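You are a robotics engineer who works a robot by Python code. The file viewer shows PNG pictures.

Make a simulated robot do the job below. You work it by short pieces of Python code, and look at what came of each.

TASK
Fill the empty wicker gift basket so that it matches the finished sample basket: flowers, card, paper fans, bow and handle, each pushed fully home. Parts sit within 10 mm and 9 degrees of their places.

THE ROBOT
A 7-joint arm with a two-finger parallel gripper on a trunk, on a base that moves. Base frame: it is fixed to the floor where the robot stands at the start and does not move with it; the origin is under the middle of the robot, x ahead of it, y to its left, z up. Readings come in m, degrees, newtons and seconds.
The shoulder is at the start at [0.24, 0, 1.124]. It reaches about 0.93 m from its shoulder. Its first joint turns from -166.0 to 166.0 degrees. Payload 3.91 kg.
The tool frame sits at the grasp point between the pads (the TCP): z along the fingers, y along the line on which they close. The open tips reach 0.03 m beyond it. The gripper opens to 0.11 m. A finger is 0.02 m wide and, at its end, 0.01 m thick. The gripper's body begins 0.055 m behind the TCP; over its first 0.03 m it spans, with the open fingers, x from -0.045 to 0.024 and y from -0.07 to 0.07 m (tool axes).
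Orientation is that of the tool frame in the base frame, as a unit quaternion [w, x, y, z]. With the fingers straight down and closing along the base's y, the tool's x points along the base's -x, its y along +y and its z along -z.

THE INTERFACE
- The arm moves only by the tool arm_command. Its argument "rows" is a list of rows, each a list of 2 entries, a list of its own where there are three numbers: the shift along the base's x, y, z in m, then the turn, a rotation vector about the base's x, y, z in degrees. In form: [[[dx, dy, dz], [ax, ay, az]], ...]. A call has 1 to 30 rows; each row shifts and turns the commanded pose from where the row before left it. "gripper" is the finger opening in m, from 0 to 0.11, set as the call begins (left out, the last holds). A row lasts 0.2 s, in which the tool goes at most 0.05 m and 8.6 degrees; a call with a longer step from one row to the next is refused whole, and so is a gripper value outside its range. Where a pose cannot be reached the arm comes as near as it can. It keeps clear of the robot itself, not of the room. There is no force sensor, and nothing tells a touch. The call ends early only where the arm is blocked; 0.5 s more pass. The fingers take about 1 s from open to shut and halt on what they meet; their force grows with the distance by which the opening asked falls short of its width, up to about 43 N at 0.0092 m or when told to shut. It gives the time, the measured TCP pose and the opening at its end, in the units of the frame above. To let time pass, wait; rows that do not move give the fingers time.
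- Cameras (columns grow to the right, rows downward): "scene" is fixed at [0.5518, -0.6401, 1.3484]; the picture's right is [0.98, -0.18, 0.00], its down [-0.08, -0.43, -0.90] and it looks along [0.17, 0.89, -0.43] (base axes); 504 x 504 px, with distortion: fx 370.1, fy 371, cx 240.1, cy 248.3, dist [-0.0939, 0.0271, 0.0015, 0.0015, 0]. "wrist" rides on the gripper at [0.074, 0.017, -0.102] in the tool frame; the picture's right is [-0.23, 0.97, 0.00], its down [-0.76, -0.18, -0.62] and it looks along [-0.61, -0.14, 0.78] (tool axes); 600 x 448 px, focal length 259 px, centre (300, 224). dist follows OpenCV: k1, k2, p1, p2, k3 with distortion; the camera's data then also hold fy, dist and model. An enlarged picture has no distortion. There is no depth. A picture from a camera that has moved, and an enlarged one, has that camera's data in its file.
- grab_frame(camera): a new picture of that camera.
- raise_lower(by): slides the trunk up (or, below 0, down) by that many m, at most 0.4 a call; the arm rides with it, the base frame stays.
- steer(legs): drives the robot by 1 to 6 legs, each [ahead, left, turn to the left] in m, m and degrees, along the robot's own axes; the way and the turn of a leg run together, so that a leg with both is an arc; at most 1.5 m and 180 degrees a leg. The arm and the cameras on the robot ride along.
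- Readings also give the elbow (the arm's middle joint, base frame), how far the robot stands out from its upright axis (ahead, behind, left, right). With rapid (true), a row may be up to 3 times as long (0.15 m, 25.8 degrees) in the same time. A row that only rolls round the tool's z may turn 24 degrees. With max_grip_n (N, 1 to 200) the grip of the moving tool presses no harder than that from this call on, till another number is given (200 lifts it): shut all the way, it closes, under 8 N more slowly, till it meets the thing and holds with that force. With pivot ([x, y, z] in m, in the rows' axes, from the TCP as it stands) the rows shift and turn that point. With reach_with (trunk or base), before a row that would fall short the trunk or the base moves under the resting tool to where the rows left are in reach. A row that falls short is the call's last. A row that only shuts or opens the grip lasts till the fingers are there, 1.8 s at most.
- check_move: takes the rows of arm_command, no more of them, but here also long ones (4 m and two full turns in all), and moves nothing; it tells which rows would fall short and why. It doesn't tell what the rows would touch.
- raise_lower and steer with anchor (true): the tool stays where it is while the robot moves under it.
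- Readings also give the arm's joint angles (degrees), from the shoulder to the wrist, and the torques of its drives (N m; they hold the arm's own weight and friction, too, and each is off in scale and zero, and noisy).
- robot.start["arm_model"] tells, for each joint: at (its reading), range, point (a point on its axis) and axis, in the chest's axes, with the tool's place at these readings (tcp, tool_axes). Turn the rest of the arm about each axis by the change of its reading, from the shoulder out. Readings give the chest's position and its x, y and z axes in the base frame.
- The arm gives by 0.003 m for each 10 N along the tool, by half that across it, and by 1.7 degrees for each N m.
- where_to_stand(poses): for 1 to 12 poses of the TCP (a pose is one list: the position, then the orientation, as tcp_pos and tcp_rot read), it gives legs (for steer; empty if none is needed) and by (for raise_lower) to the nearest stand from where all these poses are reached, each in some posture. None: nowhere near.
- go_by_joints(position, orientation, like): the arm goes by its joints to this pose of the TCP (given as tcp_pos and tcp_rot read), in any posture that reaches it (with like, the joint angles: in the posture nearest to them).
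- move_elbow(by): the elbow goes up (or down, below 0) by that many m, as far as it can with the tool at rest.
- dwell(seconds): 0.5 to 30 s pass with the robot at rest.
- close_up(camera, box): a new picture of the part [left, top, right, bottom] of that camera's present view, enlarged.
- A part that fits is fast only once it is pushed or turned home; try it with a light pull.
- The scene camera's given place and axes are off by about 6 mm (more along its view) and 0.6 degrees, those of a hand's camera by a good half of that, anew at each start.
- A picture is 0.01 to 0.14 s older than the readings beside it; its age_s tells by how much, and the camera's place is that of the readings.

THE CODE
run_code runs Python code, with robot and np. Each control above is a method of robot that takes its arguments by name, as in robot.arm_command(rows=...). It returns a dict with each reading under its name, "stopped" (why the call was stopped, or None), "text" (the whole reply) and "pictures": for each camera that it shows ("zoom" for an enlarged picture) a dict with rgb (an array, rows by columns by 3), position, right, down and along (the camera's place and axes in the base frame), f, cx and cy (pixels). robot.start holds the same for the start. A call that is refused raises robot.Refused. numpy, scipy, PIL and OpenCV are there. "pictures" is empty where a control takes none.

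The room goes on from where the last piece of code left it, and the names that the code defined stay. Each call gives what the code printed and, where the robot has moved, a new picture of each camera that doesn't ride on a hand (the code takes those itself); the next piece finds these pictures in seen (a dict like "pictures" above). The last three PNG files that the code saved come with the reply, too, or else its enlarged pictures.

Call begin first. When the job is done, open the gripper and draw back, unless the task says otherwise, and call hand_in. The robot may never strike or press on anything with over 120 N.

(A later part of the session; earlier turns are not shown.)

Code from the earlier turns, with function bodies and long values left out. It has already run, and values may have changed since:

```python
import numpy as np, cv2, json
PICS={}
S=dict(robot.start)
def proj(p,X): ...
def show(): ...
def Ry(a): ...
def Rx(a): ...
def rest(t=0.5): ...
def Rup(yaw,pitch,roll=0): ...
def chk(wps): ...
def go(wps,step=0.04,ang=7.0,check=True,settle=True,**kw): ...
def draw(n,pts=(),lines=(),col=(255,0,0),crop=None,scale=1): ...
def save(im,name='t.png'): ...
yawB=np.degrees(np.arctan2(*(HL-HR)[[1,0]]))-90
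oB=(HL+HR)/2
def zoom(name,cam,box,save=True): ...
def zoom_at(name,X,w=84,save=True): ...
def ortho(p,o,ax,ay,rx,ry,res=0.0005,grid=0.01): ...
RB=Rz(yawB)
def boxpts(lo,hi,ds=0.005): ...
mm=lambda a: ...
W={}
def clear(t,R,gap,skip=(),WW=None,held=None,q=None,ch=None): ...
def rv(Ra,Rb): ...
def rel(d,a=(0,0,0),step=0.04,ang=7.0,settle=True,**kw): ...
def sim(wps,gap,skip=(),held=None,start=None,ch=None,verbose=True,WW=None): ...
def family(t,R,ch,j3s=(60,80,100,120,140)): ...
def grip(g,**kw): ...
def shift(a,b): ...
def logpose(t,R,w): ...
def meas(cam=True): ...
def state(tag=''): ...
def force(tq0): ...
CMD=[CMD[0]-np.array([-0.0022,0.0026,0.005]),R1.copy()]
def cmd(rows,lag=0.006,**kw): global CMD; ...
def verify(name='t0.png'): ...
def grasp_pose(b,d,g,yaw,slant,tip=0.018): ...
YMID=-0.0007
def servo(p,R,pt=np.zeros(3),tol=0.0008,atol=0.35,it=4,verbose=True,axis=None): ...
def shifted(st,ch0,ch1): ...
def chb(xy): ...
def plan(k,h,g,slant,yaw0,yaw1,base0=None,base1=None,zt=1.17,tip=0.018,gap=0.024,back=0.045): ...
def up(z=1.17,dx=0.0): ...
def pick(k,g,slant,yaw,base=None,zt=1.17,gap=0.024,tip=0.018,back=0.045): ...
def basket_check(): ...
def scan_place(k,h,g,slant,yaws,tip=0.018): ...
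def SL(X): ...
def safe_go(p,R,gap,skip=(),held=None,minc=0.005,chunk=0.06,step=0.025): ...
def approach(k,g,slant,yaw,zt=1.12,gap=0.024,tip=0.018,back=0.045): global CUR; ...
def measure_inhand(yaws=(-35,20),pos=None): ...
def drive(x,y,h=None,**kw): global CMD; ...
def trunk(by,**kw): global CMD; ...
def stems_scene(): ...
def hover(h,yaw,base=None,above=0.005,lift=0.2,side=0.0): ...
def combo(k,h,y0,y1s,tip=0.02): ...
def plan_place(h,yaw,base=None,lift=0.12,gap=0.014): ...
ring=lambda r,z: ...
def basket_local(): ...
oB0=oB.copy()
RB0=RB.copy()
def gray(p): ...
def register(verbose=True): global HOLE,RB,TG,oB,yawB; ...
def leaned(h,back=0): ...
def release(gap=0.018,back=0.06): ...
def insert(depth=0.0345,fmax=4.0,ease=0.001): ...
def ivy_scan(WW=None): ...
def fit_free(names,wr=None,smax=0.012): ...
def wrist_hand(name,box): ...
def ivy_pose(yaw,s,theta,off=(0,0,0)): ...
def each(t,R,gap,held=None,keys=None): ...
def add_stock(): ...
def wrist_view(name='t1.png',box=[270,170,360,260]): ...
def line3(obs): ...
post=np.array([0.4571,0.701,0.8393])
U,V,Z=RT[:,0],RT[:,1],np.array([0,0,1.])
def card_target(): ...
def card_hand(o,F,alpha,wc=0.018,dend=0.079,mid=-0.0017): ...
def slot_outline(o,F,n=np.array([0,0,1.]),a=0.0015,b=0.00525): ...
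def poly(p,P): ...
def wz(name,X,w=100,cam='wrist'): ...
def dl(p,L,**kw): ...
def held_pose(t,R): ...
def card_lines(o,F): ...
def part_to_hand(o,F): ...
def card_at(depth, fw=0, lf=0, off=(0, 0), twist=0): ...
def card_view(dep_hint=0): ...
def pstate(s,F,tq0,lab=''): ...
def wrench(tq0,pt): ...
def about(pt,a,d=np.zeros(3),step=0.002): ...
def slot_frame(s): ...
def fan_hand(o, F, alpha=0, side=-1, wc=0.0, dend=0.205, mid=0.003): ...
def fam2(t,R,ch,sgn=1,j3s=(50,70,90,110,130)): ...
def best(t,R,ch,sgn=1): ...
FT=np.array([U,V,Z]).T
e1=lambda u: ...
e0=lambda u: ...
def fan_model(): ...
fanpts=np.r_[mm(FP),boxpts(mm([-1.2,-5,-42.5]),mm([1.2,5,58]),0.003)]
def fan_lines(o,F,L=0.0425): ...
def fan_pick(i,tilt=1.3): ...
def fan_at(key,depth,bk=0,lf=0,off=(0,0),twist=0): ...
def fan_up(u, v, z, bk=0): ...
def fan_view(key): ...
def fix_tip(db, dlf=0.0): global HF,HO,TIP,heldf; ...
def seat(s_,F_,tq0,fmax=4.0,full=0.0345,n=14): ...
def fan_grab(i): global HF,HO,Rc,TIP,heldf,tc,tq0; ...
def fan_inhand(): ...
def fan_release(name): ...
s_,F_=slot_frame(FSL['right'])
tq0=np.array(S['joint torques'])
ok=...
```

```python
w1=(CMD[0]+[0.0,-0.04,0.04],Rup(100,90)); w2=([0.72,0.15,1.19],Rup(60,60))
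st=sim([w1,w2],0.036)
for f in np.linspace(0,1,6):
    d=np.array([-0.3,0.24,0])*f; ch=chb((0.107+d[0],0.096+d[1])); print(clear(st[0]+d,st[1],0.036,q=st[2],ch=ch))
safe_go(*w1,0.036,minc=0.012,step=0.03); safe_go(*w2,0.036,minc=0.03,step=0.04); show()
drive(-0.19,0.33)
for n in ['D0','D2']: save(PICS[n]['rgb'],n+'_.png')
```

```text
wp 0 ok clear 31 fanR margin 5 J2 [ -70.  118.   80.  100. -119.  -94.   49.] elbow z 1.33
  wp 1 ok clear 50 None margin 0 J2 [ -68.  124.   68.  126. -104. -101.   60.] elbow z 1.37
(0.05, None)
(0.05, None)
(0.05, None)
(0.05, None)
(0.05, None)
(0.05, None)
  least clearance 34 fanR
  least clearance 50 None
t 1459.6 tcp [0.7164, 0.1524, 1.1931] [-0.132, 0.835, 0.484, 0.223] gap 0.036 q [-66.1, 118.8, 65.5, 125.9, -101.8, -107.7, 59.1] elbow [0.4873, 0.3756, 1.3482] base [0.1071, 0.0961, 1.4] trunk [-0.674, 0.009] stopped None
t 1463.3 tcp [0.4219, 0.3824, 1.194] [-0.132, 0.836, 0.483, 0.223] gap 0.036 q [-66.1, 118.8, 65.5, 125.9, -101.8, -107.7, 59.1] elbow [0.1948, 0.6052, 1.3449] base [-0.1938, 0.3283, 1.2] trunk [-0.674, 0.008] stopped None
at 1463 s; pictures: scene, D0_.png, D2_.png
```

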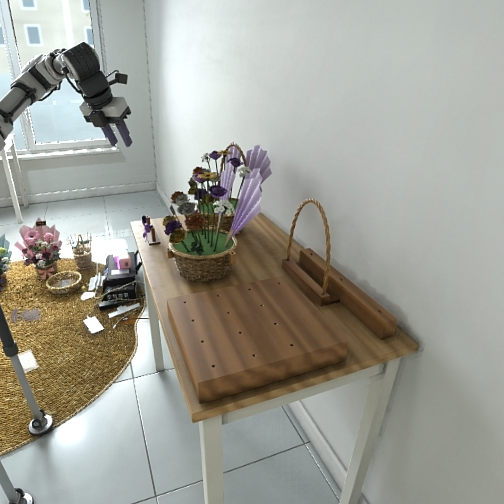

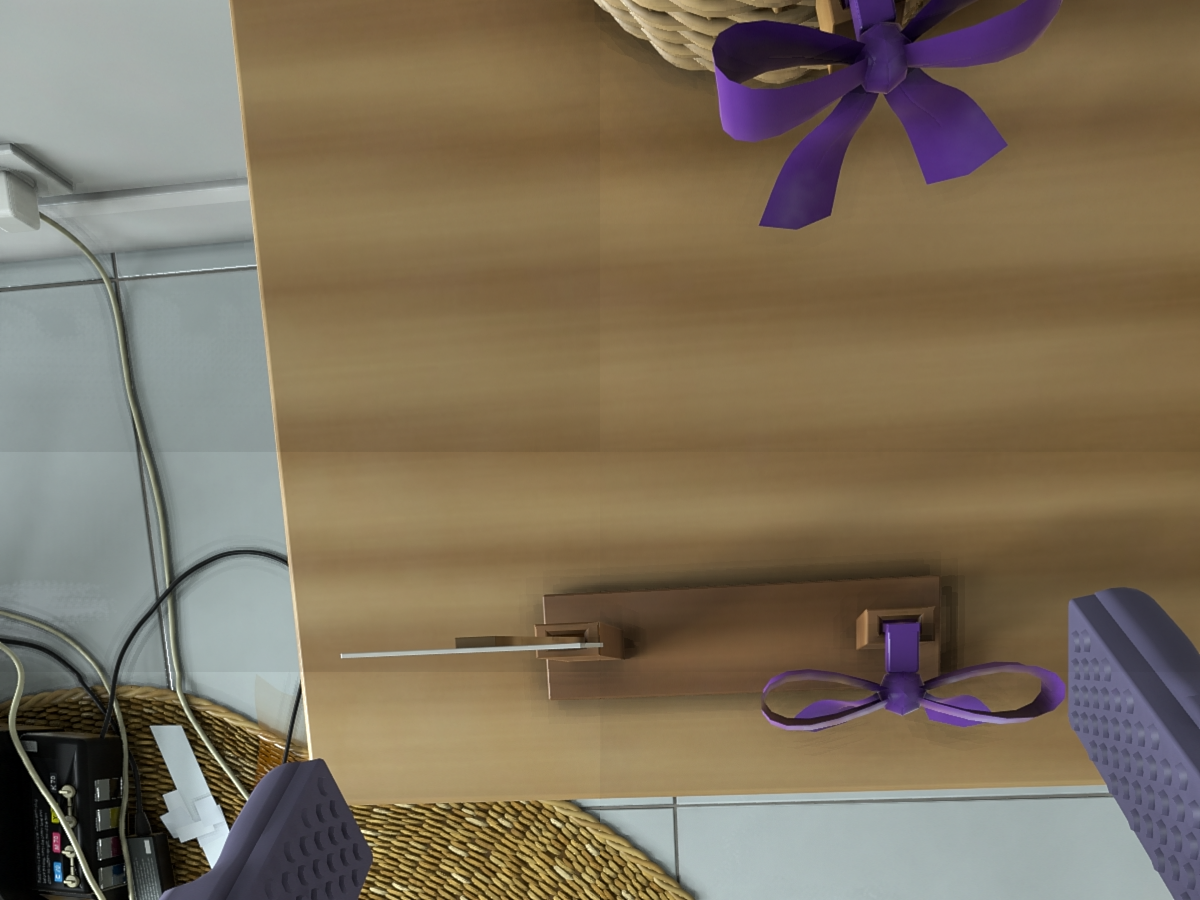

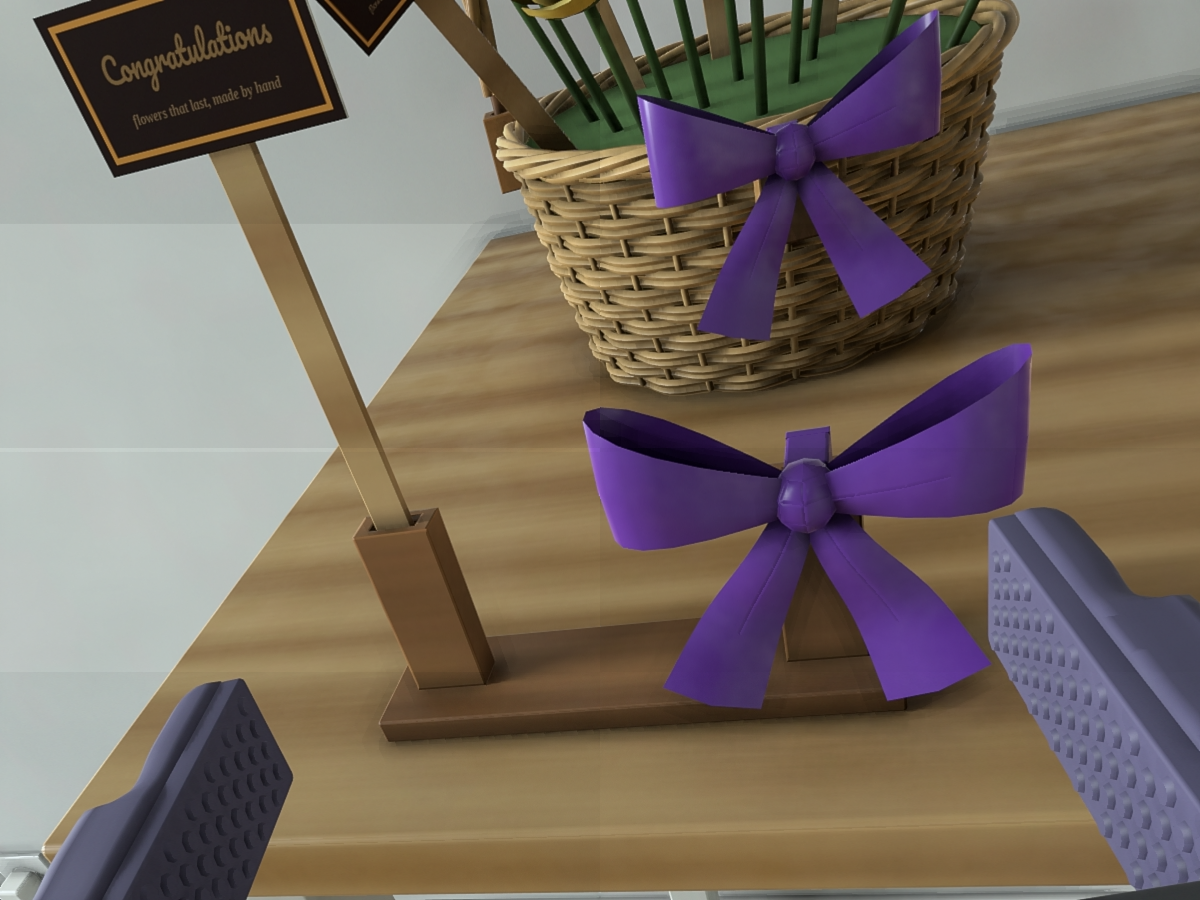

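```python
ob_prev=oB.copy()
register(); print(oB,(oB-ob_prev)*1000,yawB)
bpost=post-V*0.110; print(bpost,bpost@U,bpost@V)
a=ortho('D0',bpost+Z*0.012,-V,U,(-0.06,0.06),(-0.045,0.02),0.0001,0.005)
b=ortho('D2',bpost-U*0.022,-V,Z,(-0.06,0.06),(-0.045,0.035),0.0001,0.005)
save(np.vstack([a,b]),'a.png')
p=zoom_at('bs',bpost,42,False); c=ortho(p,bpost,U,Z,(-0.05,0.03),(-0.06,0.04),0.00012,0.005)
sock=oB+RB@[-0.165,0,0]; p=zoom_at('bs2',sock,42,False); d=ortho(p,oB,RB[:,0],Z,(-0.2,-0.12),(-0.06,0.04),0.00012,0.005)
save(np.hstack([c,d]),'b.png')
```

```text
basket moved [ 1.87 -0.6 ] yaw -0.07 28 res 0.14
[0.6914 0.3793 0.8695] [-0.025  -0.0274  0.    ] 10.331533080812488
[0.477  0.5928 0.8393] 0.5761344401294411 0.4969682997461525
at 1463 s; pictures: a.png, b.png
```

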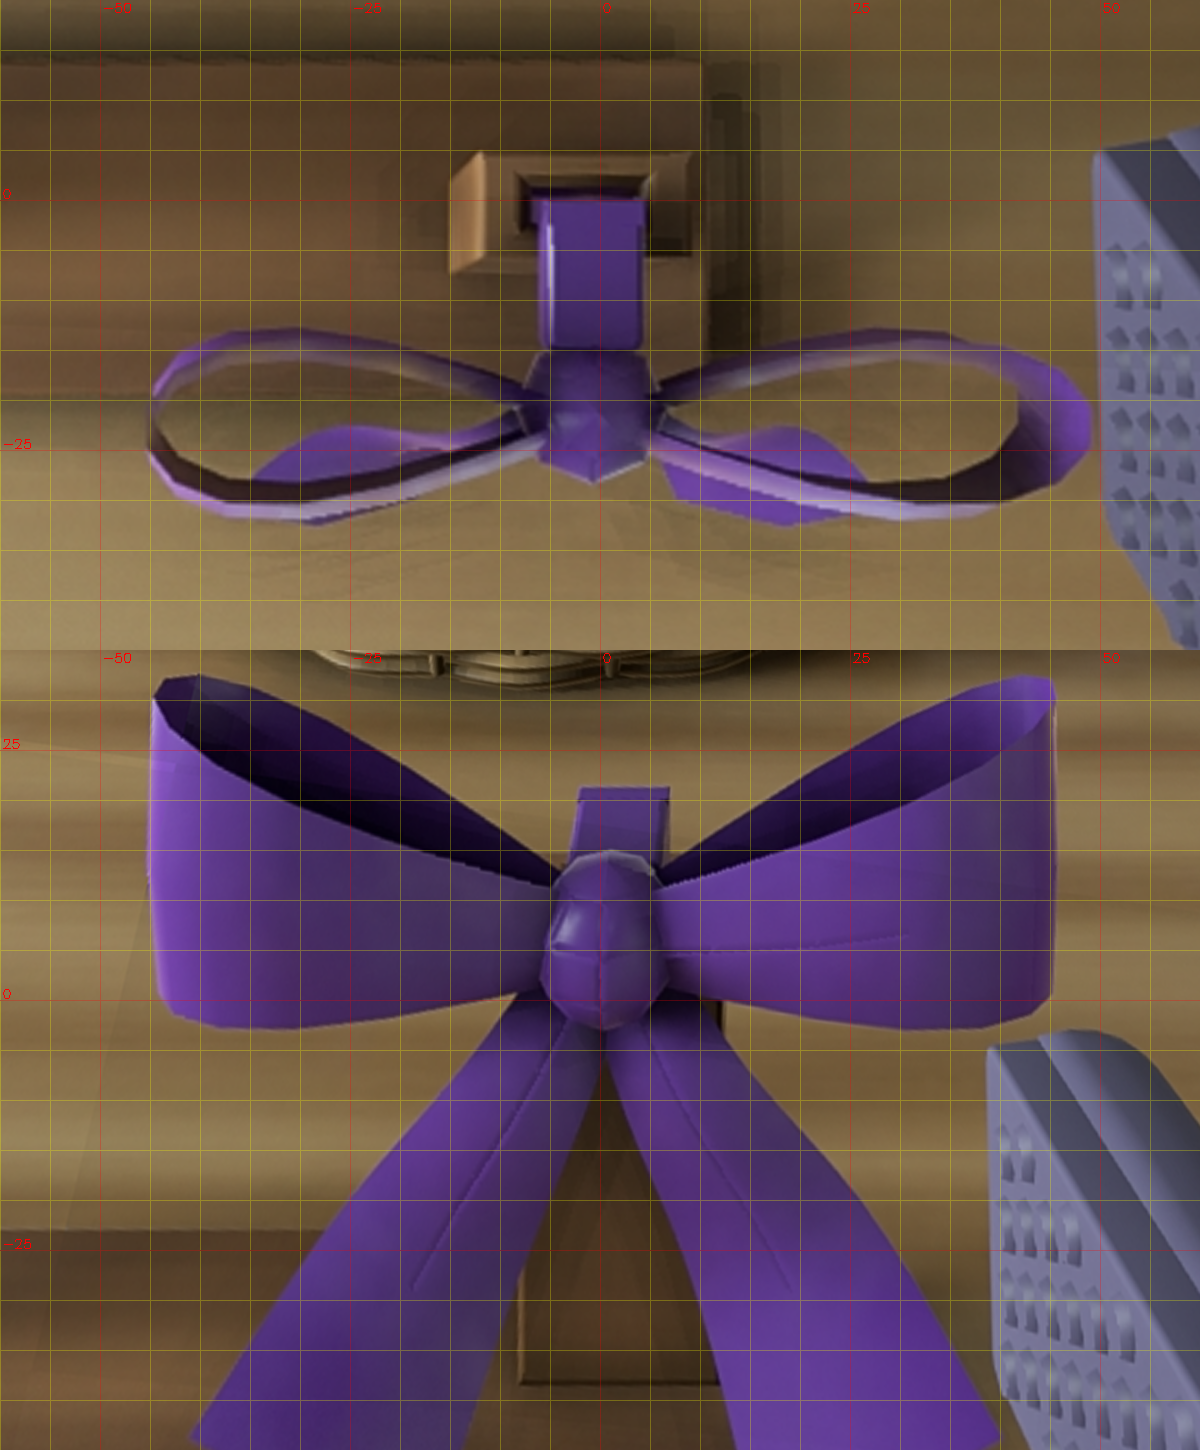

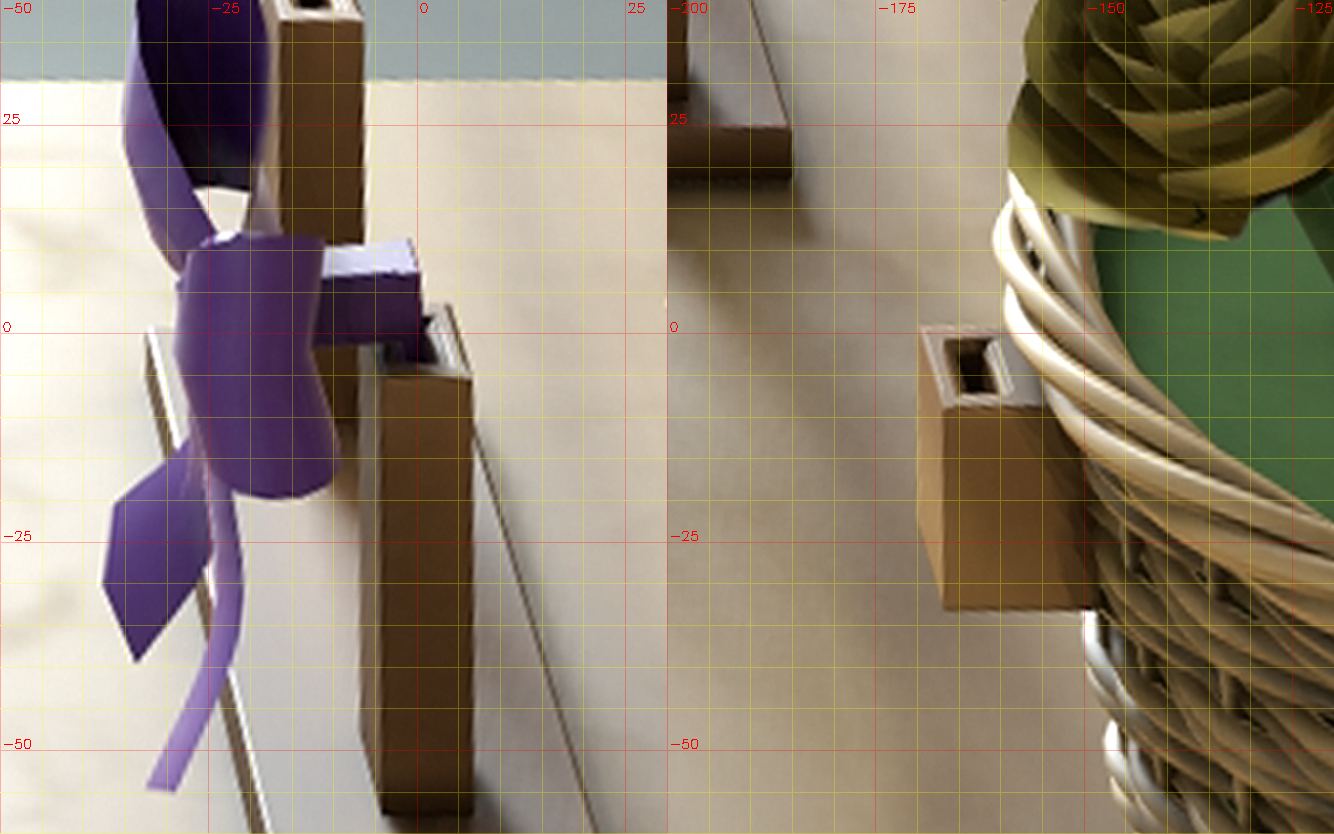

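```python
def bow_model():
    P=[boxpts([-1.2,-5,-18],[1.2,5,10],2),boxpts([-15,-5,1.5],[1.2,5,10],2)]
    th,ph=np.meshgrid(np.linspace(0,np.pi,8),np.linspace(0,2*np.pi,14)); P.append(np.c_[(-21+7*np.sin(th)*np.cos(ph)).ravel(),(6.5*np.sin(th)*np.sin(ph)).ravel(),(6.5+9*np.cos(th)).ravel()])
    for s in (-1,1):
        for a in np.linspace(0,np.pi,30):
            y=6+40*np.sin(a); x=-21.5+9.5*np.sin(2*a)*(0.6+0.4*np.sin(a))/0.88; f=(y-6)/40
            P.append(np.array([[x,s*y,z] for z in np.linspace(1-2*f,12+19*f,10)]))
        for f in np.linspace(0,1,16):
            P.append(np.array([[-23-10*f*f,s*(3+24*f+w*(4+9*f)),-1-48*f+w*3] for w in np.linspace(-1,1,7)]))
    return mm(np.vstack(P))
bowpts=bow_model()
BS=np.array([-0.1627,0,-0.004])
def bow_hand(o,F,pitch=30,zc=0.021):
    R=F@Rup(0,pitch); return o+F@mm([-21.5,0,14])-R[:,2]*zc-R[:,1]*YMID,R
Fb=FT@Ry(-2.5); W['bow']=bpost+bowpts@Fb.T
pg,Rg=bow_hand(bpost,Fb); bs=oB+RB@BS; pt,Rt=bow_hand(bs,RB)
print(each(pg,Rg,0.11),each(pt,Rt,0.11),each(pt+Z*0.025,Rt,0.11,(bs+bowpts@RB.T-pt)@Rt))
for b in [(-0.19,0.33),(-0.3,0.27),(-0.25,0.42),(-0.33,0.3)]:
    ch=chb(b); print(b)
    for p_,R_ in [(pg,Rg),(pt,Rt)]:
        print('   ',[(round(m),q.round(0).astype(int).tolist(),round(float(e[2]),2)) for m,q,e in family(p_,R_,ch,j3s=(90,110,130))])
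```

```text
{'bow': (8, 50)} {} {'basket': (38, 3), 'F0': (10, 12), 'F1': (37, 11), 'F2': (10, 11)}
(-0.19, 0.33)
    [(16, [-102, 94, 130, 131, 21, -39, 73], 1.16)]
    [(8, [-51, 101, 130, 139, -6, -82, 56], 1.2)]
(-0.3, 0.27)
    [(2, [-105, 41, 90, 111, -33, -44, 170], 0.89), (36, [-99, 73, 110, 111, -13, -29, 117], 1.04), (17, [-84, 99, 130, 111, 20, -31, 56], 1.19)]
    [(26, [-76, 35, 90, 121, -1, -68, 139], 0.86), (26, [-67, 77, 110, 121, -7, -65, 93], 1.07), (17, [-51, 106, 130, 121, -9, -61, 56], 1.24)]
(-0.25, 0.42)
    [(15, [-82, 93, 130, 132, 12, -56, 69], 1.16)]
    [(20, [-62, 15, 90, 127, 22, -80, 142], 0.81), (20, [-48, 72, 110, 127, -3, -90, 86], 1.03), (17, [-29, 106, 130, 127, -21, -81, 47], 1.23)]
(-0.33, 0.3)
    [(11, [-99, 42, 90, 110, -26, -44, 161], 0.89), (37, [-92, 74, 110, 110, -9, -33, 110], 1.05), (17, [-78, 99, 130, 110, 15, -35, 58], 1.19)]
    [(31, [-66, 44, 90, 116, -1, -70, 127], 0.9), (31, [-59, 80, 110, 116, -9, -66, 88], 1.08), (17, [-44, 106, 130, 116, -13, -60, 55], 1.24)]
at 1463 s; pictures: none, as the robot has not moved
```

```python
def bow_hand(o,F,pitch=27,zc=0.021):
    R=F@Rup(0,pitch); return o+F@mm([-21.5,0,13])-R[:,2]*zc-R[:,1]*YMID,R
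pg,Rg=bow_hand(bpost,Fb); pt,Rt=bow_hand(bs,RB)
drive(-0.30,0.28); grip(0.11)
wps=[([0.36,0.46,1.05],Rup(30,45)),(pg-Rg[:,2]*0.06,Rg),(pg,Rg),(pg+Z*0.035,Rg),(pg+Z*0.035-U*0.03,Rg),(pt+Z*0.026-U*0.06,Rt),(pt+Z*0.026,Rt),(pt,Rt)]
st=sim(wps,0.11); print(chk(wps))
```

```text
t 1465.9 tcp [0.3158, 0.3346, 1.1931] [-0.132, 0.836, 0.483, 0.223] gap 0.036 q [-66.1, 118.8, 65.5, 125.9, -101.8, -107.7, 59.1] elbow [0.0914, 0.5567, 1.3448] base [-0.301, 0.2782, 1.5] trunk [-0.674, 0.008] stopped None
  wp 0 ok clear 50 None margin 6 J2 [-89. 101.  87. 140. -54. -78.  93.] elbow z 1.23
  wp 1 ok clear 38 bow margin 7 J4 [-107.   78.  115.  122.   -2.  -30.  106.] elbow z 1.07
  wp 2 ok clear 8 bow margin 27 J4 [-99.  74. 113. 112.  -2. -29. 106.] elbow z 1.05
  wp 3 ok clear 8 bow margin 32 J4 [-98.  79. 111. 115.  -6. -30. 105.] elbow z 1.08
  wp 4 ok clear 10 bow margin 27 J4 [-103.   79.  112.  120.   -4.  -31.  106.] elbow z 1.08
  wp 5 ok clear 19 bow margin 13 J4 [-76.  65. 109. 134.   1. -74. 104.] elbow z 1.00
  wp 6 ok clear 10 F2 margin 15 J4 [-70.  66. 103. 124.  -3. -69. 105.] elbow z 1.00
  wp 7 ok clear 17 F2 margin 24 J4 [-71.  64. 106. 122.   0. -67. 104.] elbow z 0.99
every row is in reach
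at 1468 s; pictures: scene
```

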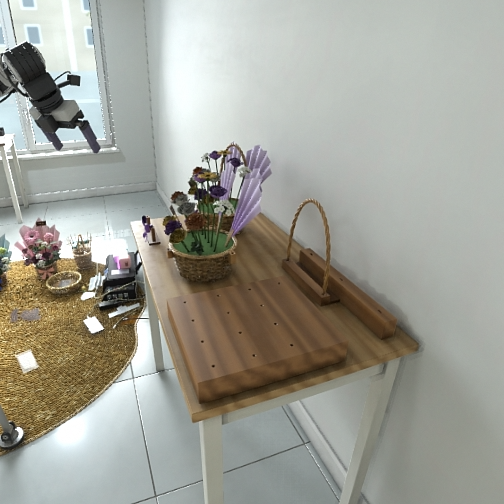

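```python
safe_go([0.36,0.42,1.05],Rup(30,45),0.11,minc=0.02,step=0.04)
safe_go(pt+Z*0.03-U*0.035,Rup(10.3,45),0.11,minc=0.015,step=0.03); rest(0.8); meas(); show()
p=wz('bk',bs,100); a=ortho(p,bs,-RB[:,1],RB[:,0],(-0.02,0.02),(-0.015,0.015),0.00007,0.005)
b=ortho('B0',oB0+RB0@BS,-RB0[:,1],RB0[:,0],(-0.02,0.02),(-0.015,0.015),0.00007,0.005)
c=ortho('bs2',bs,-RB[:,1],RB[:,0],(-0.02,0.02),(-0.015,0.015),0.00007,0.005)
save(np.hstack([a,b,c]),'a.png')
safe_go(pt+Z*0.04-U*0.08,Rup(10.3,35),0.11,minc=0.015,step=0.03)
safe_go(pg-Rg[:,2]*0.05,Rg,0.11,minc=0.015,step=0.035); servo(pg-Rg[:,2]*0.05,Rg); rest(0.5); t,R=meas(); show()
p=zoom('bw','wrist',[140,60,460,300],False); save(np.hstack([p['rgb'],draw(p,proj(p,W['bow'][::2]))]),'b.png')
```

```text
least clearance 50 None
  least clearance 43 F2
t 1475.9 tcp [0.4602, 0.3354, 0.9186] [-0.036, 0.919, 0.084, 0.383] gap 0.11 q [-63.6, 92.2, 107.3, 126.0, -34.1, -66.9, 91.3] elbow [0.1216, 0.5955, 1.1644] base [-0.301, 0.2782, 1.5] trunk [-0.674, 0.008] stopped None
  least clearance 50 None
  least clearance 28 bow
  servo 1 [-0.2  0.8 -0. ] [-0.1   0.07  0.01]
t 1483.1 tcp [0.3925, 0.5759, 0.8822] [-0.05, 0.837, 0.076, 0.539] gap 0.11 q [-99.7, 87.9, 120.8, 120.5, 12.4, -31.4, 81.6] elbow [-0.1005, 0.6431, 1.1298] base [-0.301, 0.2782, 1.5] trunk [-0.674, 0.008] stopped None
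at 1483 s; pictures: scene, a.png, b.png
```

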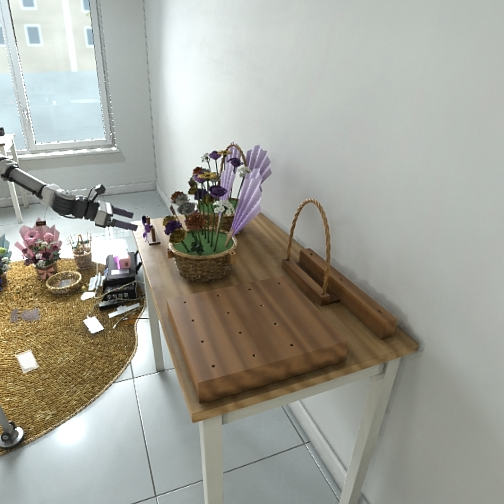

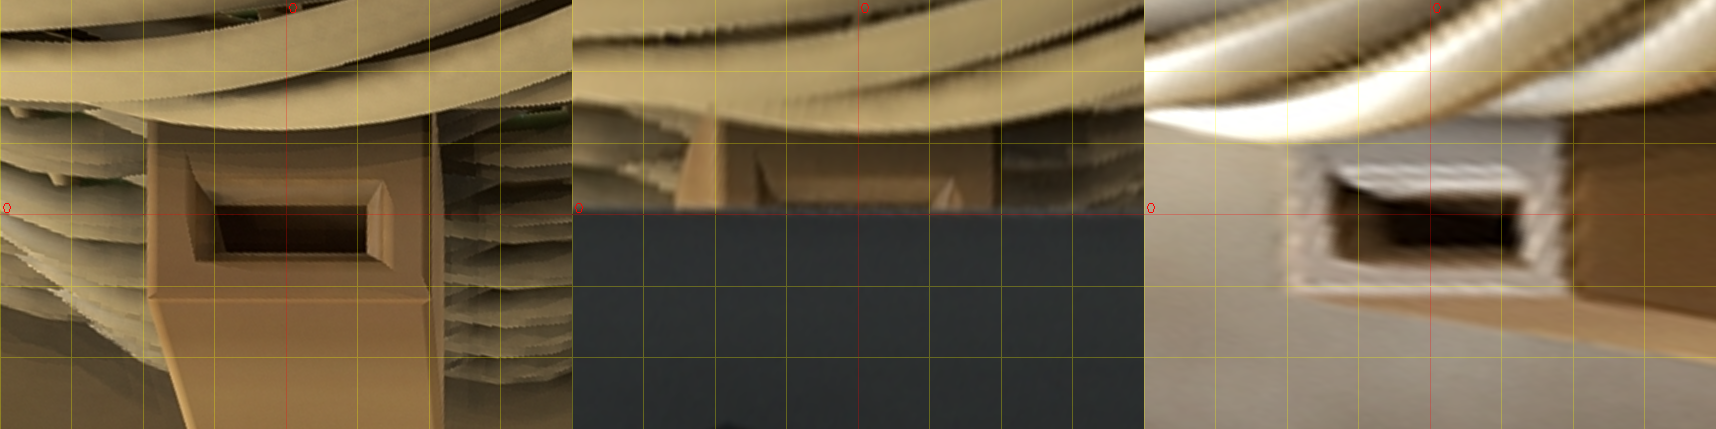

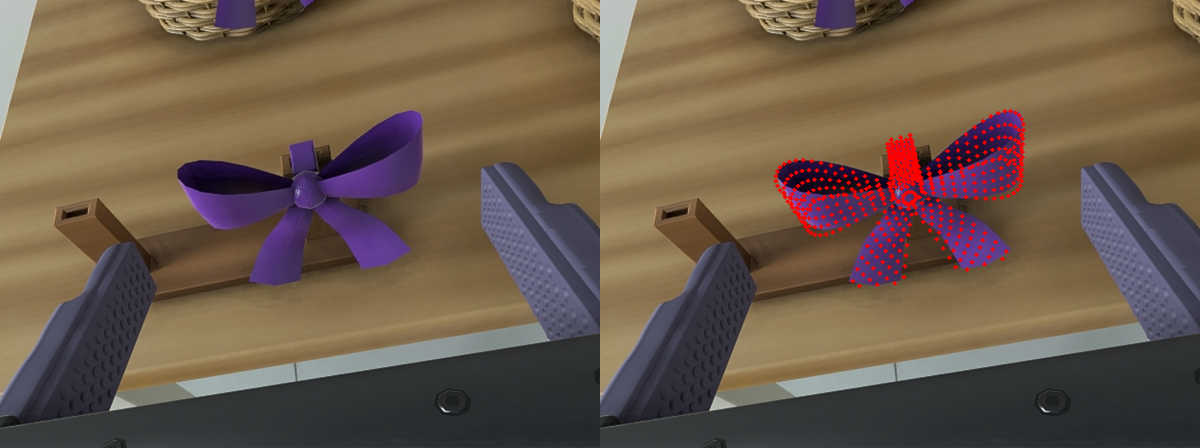

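```python
BS=np.array([-0.1632,-0.0001,-0.004]); bs=oB+RB@BS
go([(pg,Rg)],step=0.012); servo(pg,Rg); rest(0.5); tq0=np.array(S['joint torques'])
pa=zoom('bw','wrist',[130,60,490,330],False)
grip(0.098,max_grip_n=200); rest(0.5); print(S['finger_gap'],wrench(tq0,np.zeros(3)).round(2))
pb=zoom('bw2','wrist',[130,60,490,330],False); save(np.hstack([pa['rgb'],pb['rgb']]),'a.png')
p=zoom_at('bs',bpost,60,False); save(draw(p,scale=1.5),'b.png')
```

```text
servo 1 [-0.4  0.1 -0.4] [-0.08  0.06  0.02]
0.098 [ 0.23  0.19 -0.21 -0.01  0.03 -0.03]
at 1488 s; pictures: scene, a.png, b.png
```

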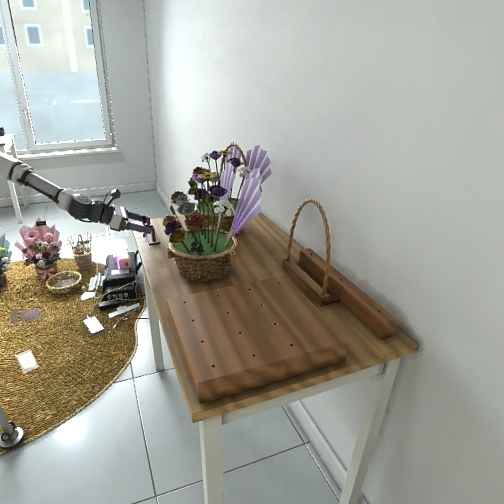

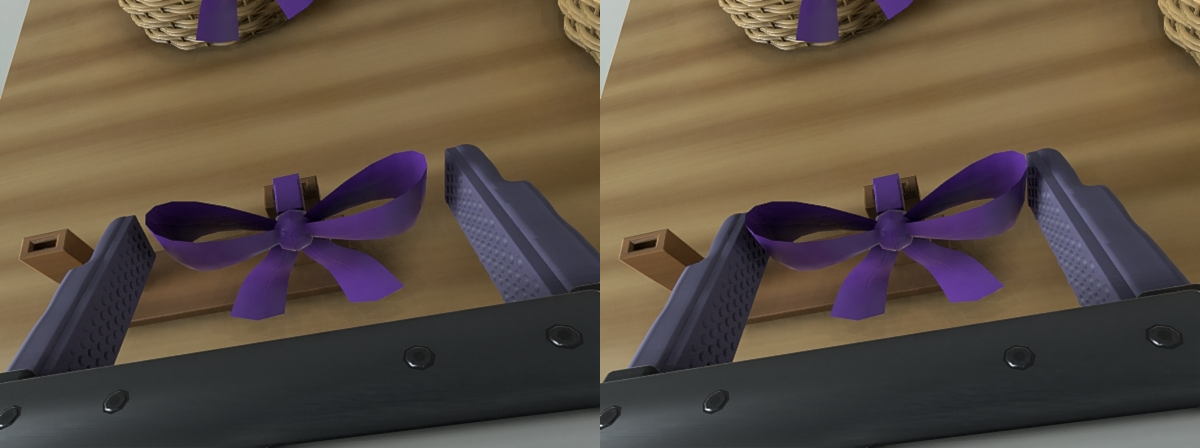

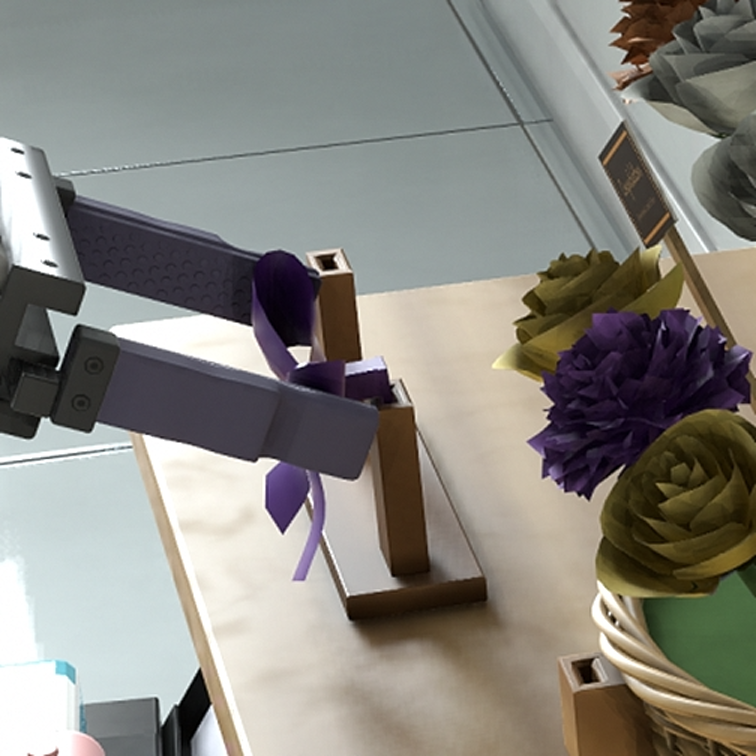

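```python
grip(0.0,max_grip_n=14); rest(1.5); print(S['finger_gap'],wrench(tq0,np.zeros(3)).round(2)); tc,Rc=meas()
pb=zoom('bw2','wrist',[130,60,490,330],False); save(np.hstack([pa['rgb'],pb['rgb']]),'a.png')
p=zoom_at('bs',bpost,60,False); save(draw(p,scale=1.5),'b.png')
```

```text
0.0886 [ 0.02  0.12  0.11 -0.    0.03 -0.  ]
at 1492 s; pictures: scene, a.png, b.png
```

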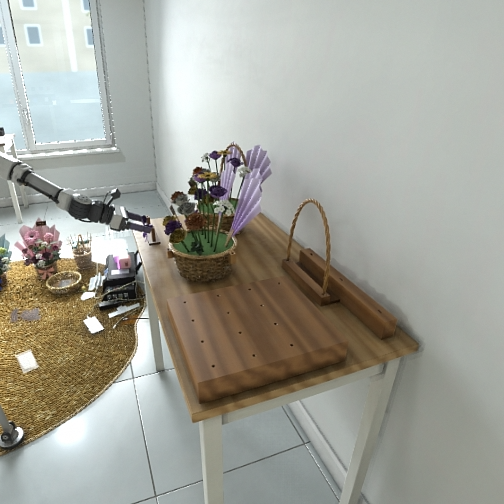

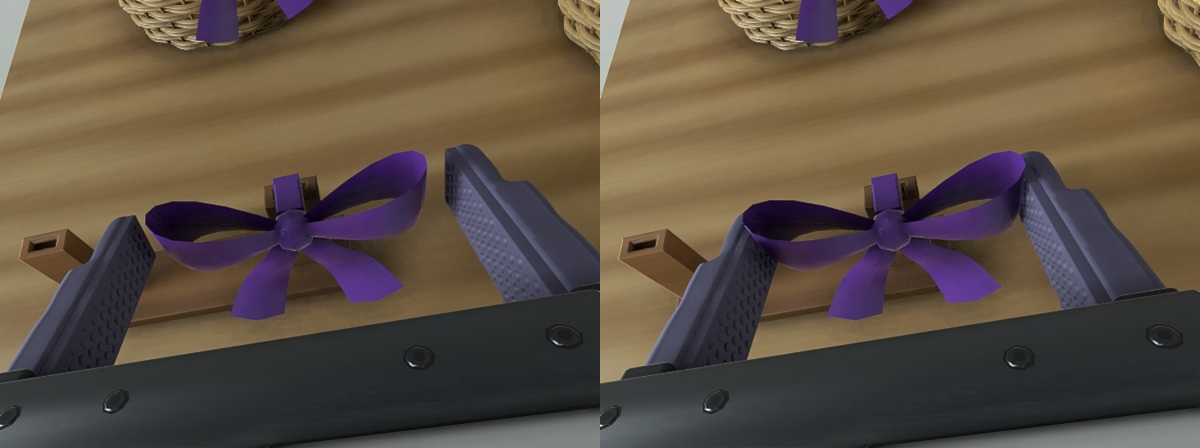

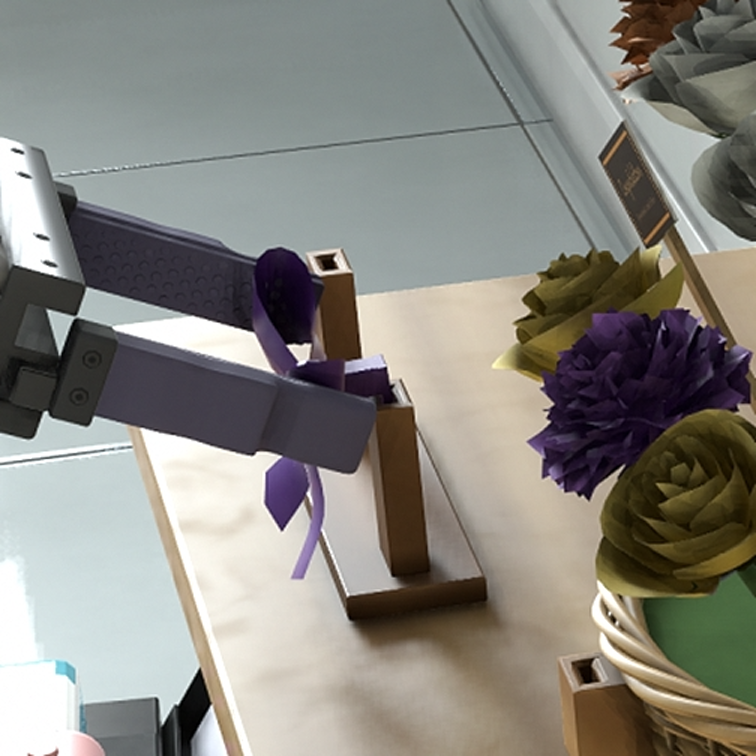

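```python
HO=Rc.T@(bpost-tc); HF=Rc.T@Fb
rel((Z+Fb[:,2])/2*0.010,step=0.004); print(S['finger_gap'],wrench(tq0,np.zeros(3)).round(2))
rel(Z*0.03,step=0.006); rest(0.5); t,R=meas(); print(S['finger_gap'],wrench(tq0,np.zeros(3)).round(2))
o,F=held_pose(t,R)
pb=zoom('bw3','wrist',[130,60,490,330],False); save(np.hstack([PICS['bw2']['rgb'],pb['rgb']]),'a.png')
p=zoom_at('bs',o,42,False); save(np.hstack([draw(p,scale=1.5),ortho(p,o,F[:,0],F[:,2],(-0.045,0.0306),(-0.045,0.0306),0.0001,0.005)[:756]]),'b.png')
```

```text
0.0886 [-0.47  3.08  1.21  0.03 -0.02 -0.05]
0.0886 [ 1.44  1.04 -0.26 -0.07  0.01 -0.1 ]
at 1495 s; pictures: scene, a.png, b.png
```

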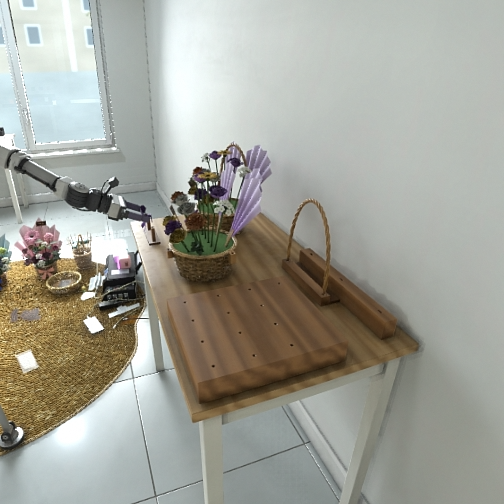

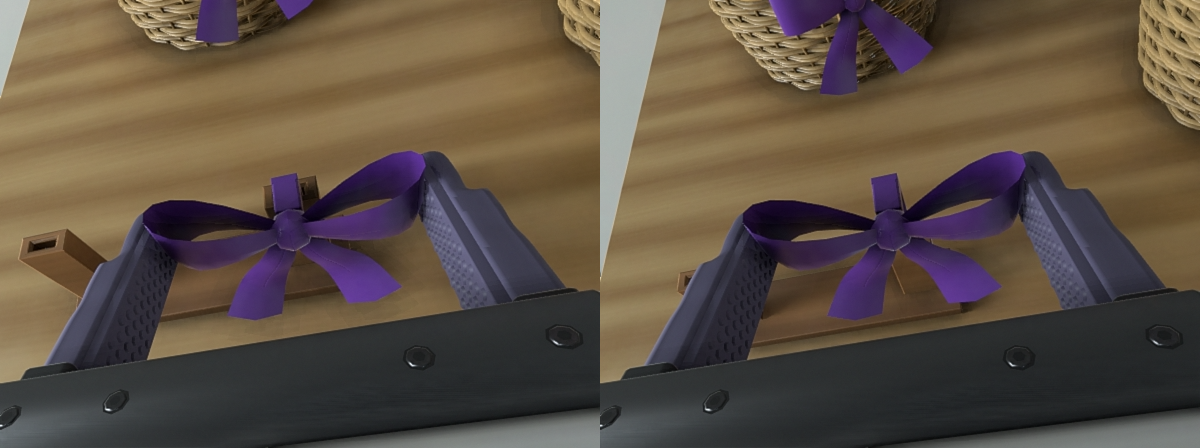

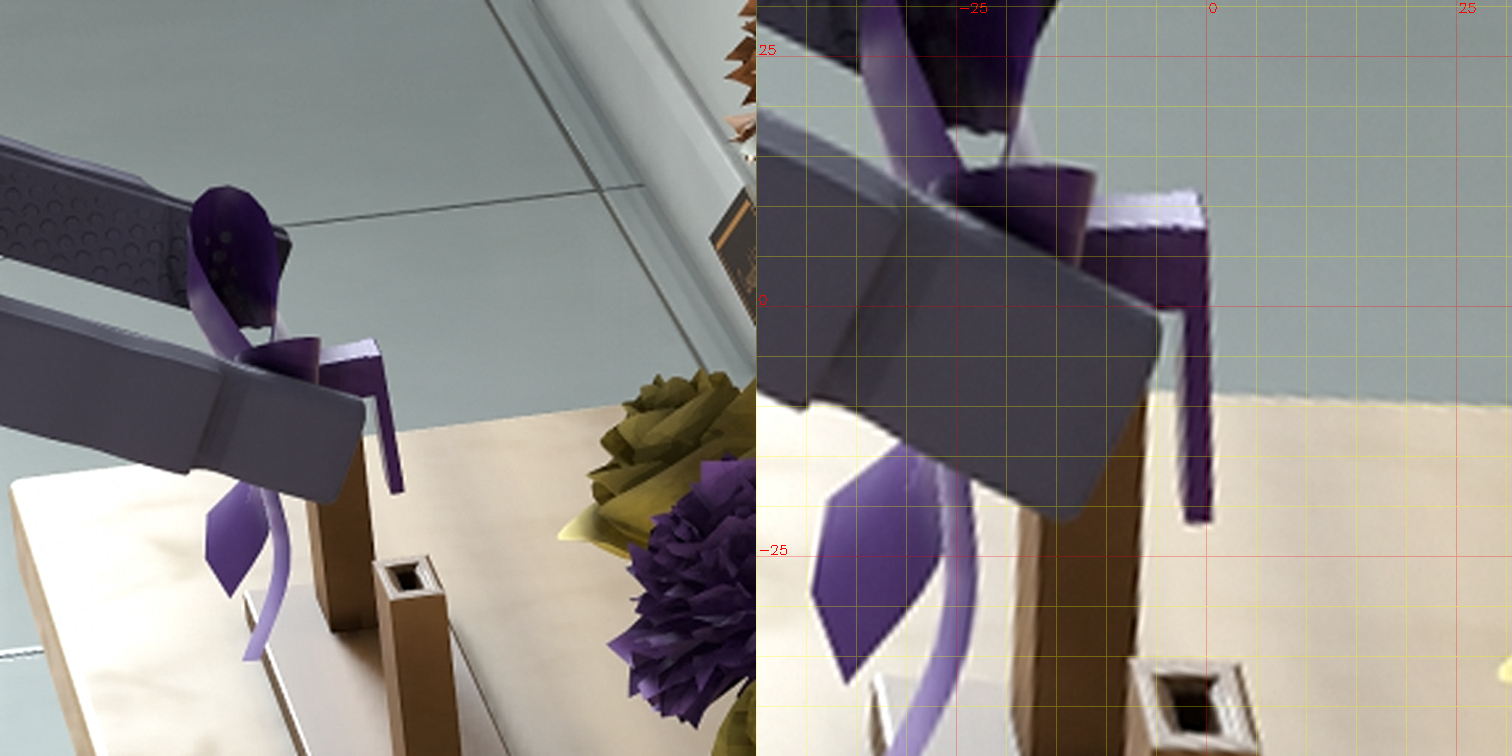

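```python
HF=HF@Ry(-1.5); HO=HO+HF@mm([-1.5,0,0]); print(HO*1000,HF[:,1])
def bow_lines(o,F):
    L=[]
    for i in (-1,1):
        for j in (-1,1): L.append((o+F@mm([i*1.2,j*5,-17.3]),o+F@mm([i*1.2,j*5,9.7]))); L.append((o+F@mm([i*1.2,j*5,-17.3]),o+F@mm([i*1.2,j*3.5,-20.3])))
    for j in (-1,1): L.append((o+F@mm([1.2,j*5,9.7]),o+F@mm([-14,j*5,9.7]))); L.append((o+F@mm([1.2,j*3.5,-20.3]),o+F@mm([-1.2,j*3.5,-20.3])))
    L.append((o+F@mm([1.2,-5,9.7]),o+F@mm([1.2,5,9.7])))
    return L
TIP=HO+HF@mm([0,0,-20.3]); heldb=HO+bowpts@HF.T; del W['bow']
p=wrist_hand('bw4',[265,140,345,200]); save(np.hstack([p['rgb'],dl(p,bow_lines(HO,HF))]),'a.png')
def bow_at(depth,off=(0,0),fw=0):
    F=RB@Ry(-fw); return part_to_hand(bs-Z*depth+RB@[off[0],off[1],0]+F[:,2]*0.0203,F)
wps=[(CMD[0]-U*0.035,None),bow_at(-0.016,(-0.06,0)),bow_at(-0.008,(-0.012,0)),bow_at(-0.004),bow_at(0.0203)]
st=sim(wps,0.0886,held=heldb); print(chk(wps))
for d in (-0.008,-0.004,0,0.01): print(d,each(*bow_at(d),0.0886,heldb))
```

```text
[-3.1152 -0.8723 44.5129] [-0.0012 -1.      0.0001]
  wp 0 ok clear 23 stand/held margin 26 J4 [-99.  91. 119. 121.   9. -31.  81.] elbow z 1.15
  wp 1 ok clear 38 stand/held margin 13 J4 [-68.  86. 114. 134.  -6. -74.  83.] elbow z 1.12
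  wp 2 ok clear 7 basket/held margin 14 J4 [-65.  86. 112. 126.  -8. -68.  84.] elbow z 1.12
  wp 3 ok clear 3 basket/held margin 22 J4 [-64.  86. 112. 123.  -9. -67.  84.] elbow z 1.12
  wp 4 ok clear 1 basket/held margin 24 J4 [-63.  83. 114. 122.  -5. -66.  83.] elbow z 1.10
every row is in reach
-0.008 {'basket': (34, 4), 'F0': (8, 11), 'F1': (26, 8), 'F2': (7, 11)}
-0.004 {'basket': (32, 3), 'F0': (11, 12), 'F1': (27, 12), 'F2': (11, 12)}
0 {'basket': (30, 1), 'F0': (14, 14), 'F1': (30, 16), 'F2': (14, 14)}
0.01 {'basket': (26, 1)}
at 1495 s; pictures: scene, a.png
```

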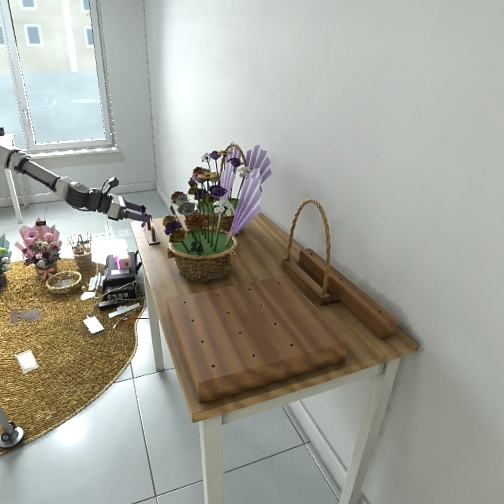

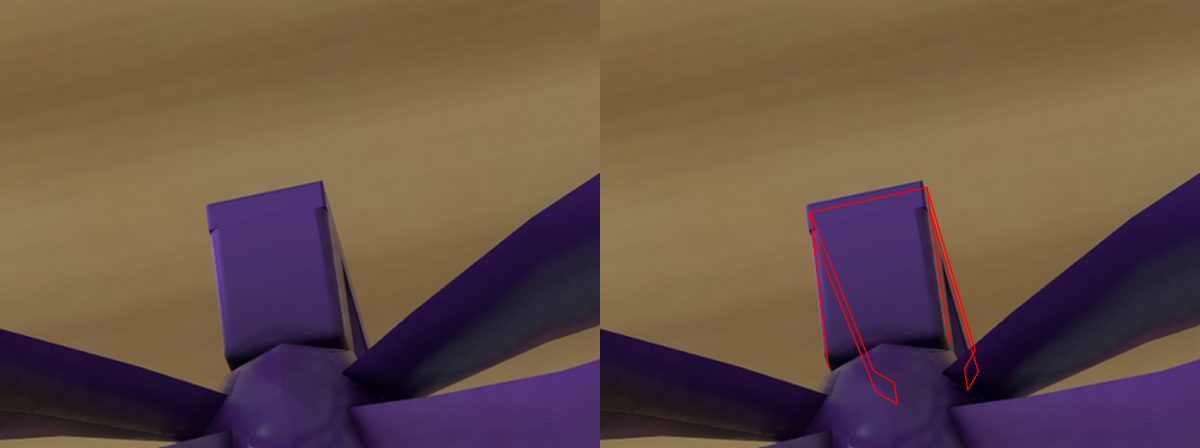

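```python
HO=HO+HF@mm([0.4,0.2,0]); TIP=HO+HF@mm([0,0,-20.3])
def bow_view():
    t,R=meas(); o,F=held_pose(t,R); tip=t+R@TIP
    print('tip in slot frame',((tip-bs)@RB*1000).round(1),'rot',(RB.T@rv(F,RB)).round(2))
    p=wz('c0',o,100); a=dl(p,bow_lines(o,F)); a=draw(dict(p,rgb=a),(),poly(p,slot_outline(bs,RB)),col=(0,255,255))
    save(np.hstack([p['rgb'],a]),'a.png')
    p1=zoom_at('c1',bs+Z*0.015,42,False); a=dl(p1,bow_lines(o,F)); a=draw(dict(p1,rgb=a),(),poly(p1,slot_outline(bs,RB)),col=(0,255,255))
    save(cv2.resize(np.hstack([p1['rgb'],a]),None,fx=1.4,fy=1.4,interpolation=cv2.INTER_CUBIC),'b.png')
safe_go(CMD[0]-U*0.035,CMD[1],0.0886,held=heldb,minc=0.012,step=0.02)
safe_go(*bow_at(-0.012,(-0.06,0)),0.0886,held=heldb,minc=0.012,step=0.03)
safe_go(*bow_at(-0.006,(-0.015,0)),0.0886,held=heldb,minc=0.005,step=0.012); servo(*bow_at(-0.005,(-0.012,0)),pt=TIP); rest(0.5); show(); bow_view()
```

```text
least clearance 22 stand/held
  least clearance 38 stand/held
  least clearance 7 basket/held
  servo 3 [-0.2  0.6  0.3] [-0.18  0.1   0.06]
t 1506.0 tcp [0.4815, 0.3393, 0.9145] [-0.047, 0.855, 0.075, 0.511] gap 0.0886 q [-64.1, 87.2, 111.8, 126.0, -9.2, -68.5, 83.4] elbow [0.1185, 0.6003, 1.1151] base [-0.301, 0.2782, 1.5] trunk [-0.664, 0.018] stopped None
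tip in slot frame [-11.9  -0.6   4.7] rot [ 0.16 -0.13 -0.06]
at 1506 s; pictures: scene, a.png, b.png
```

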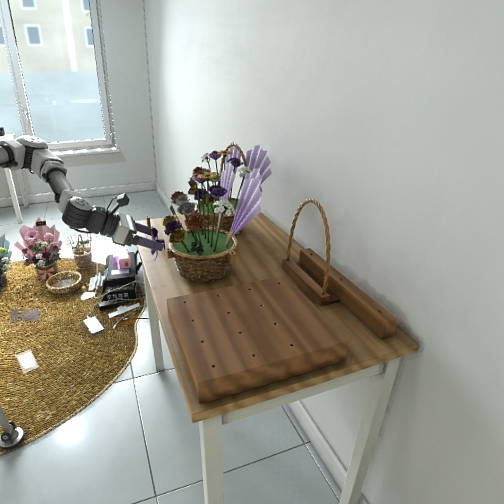

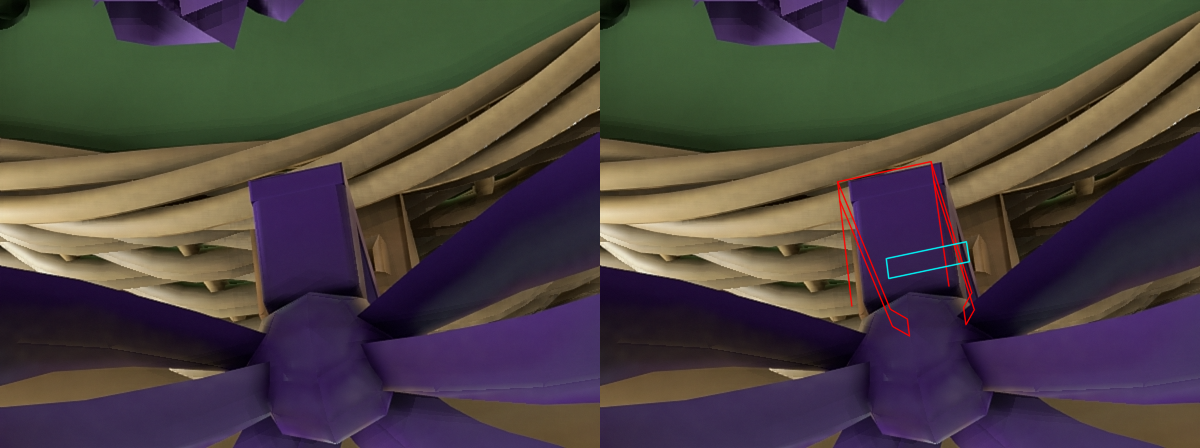

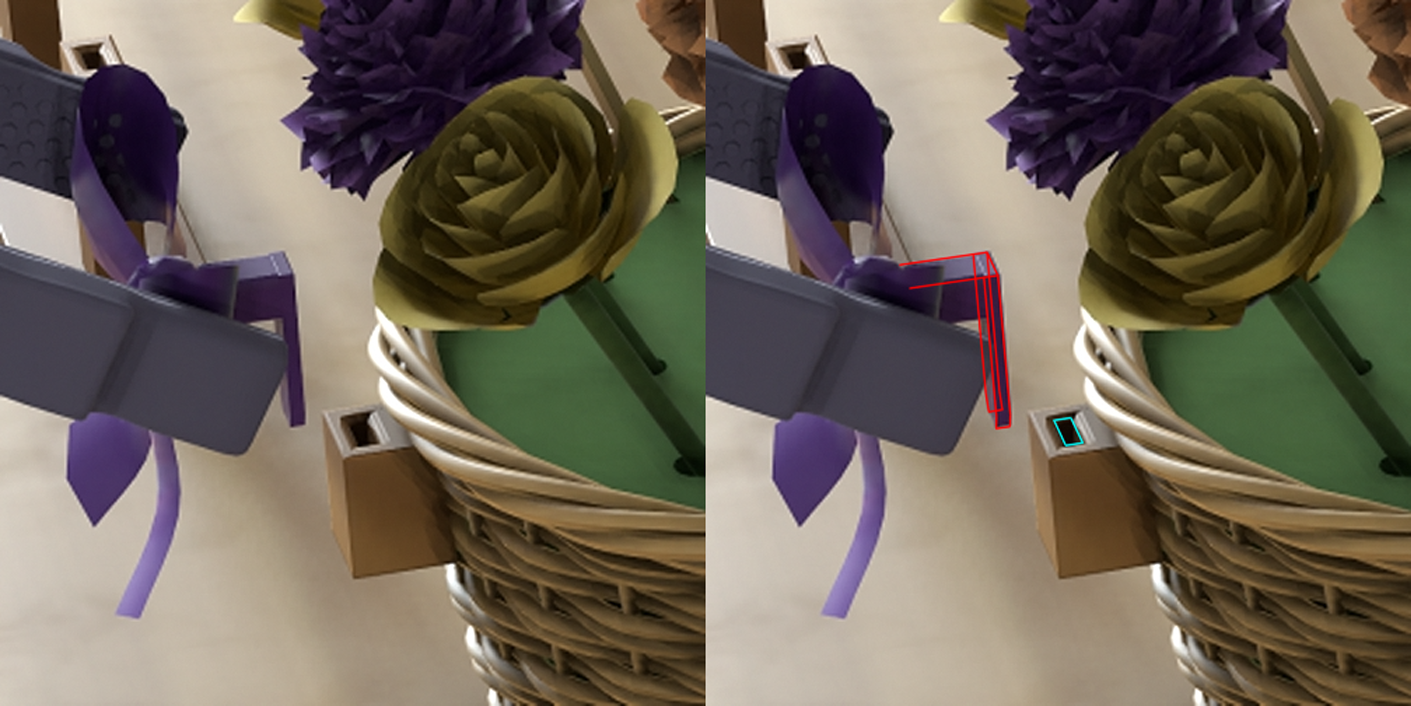

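```python
tq0=np.array(S['joint torques'])
w_=bow_at(-0.003,(-0.0005,0.0005)); d=w_[0]+w_[1]@TIP-(lambda t,R:t+R@TIP)(*meas())
rel(d,step=0.004); servo(*w_,pt=TIP,tol=0.0007,it=2); rest(0.5); pstate(bs,RB,tq0); bow_view()
```

```text
servo 1 [ 0.  -0.6 -0.2] [-0.21  0.08  0.14]
 tip [-0.4  1.1  3.2] rot [ 0.2 -0.1 -0.1] f [ 0.4 -0.  -0.2] m [-0.02 -0.02  0.05] lag [-1.9  0.9 -0.7]
tip in slot frame [-0.4  1.1  3.2] rot [ 0.2  -0.12 -0.14]
at 1509 s; pictures: scene, a.png, b.png
```

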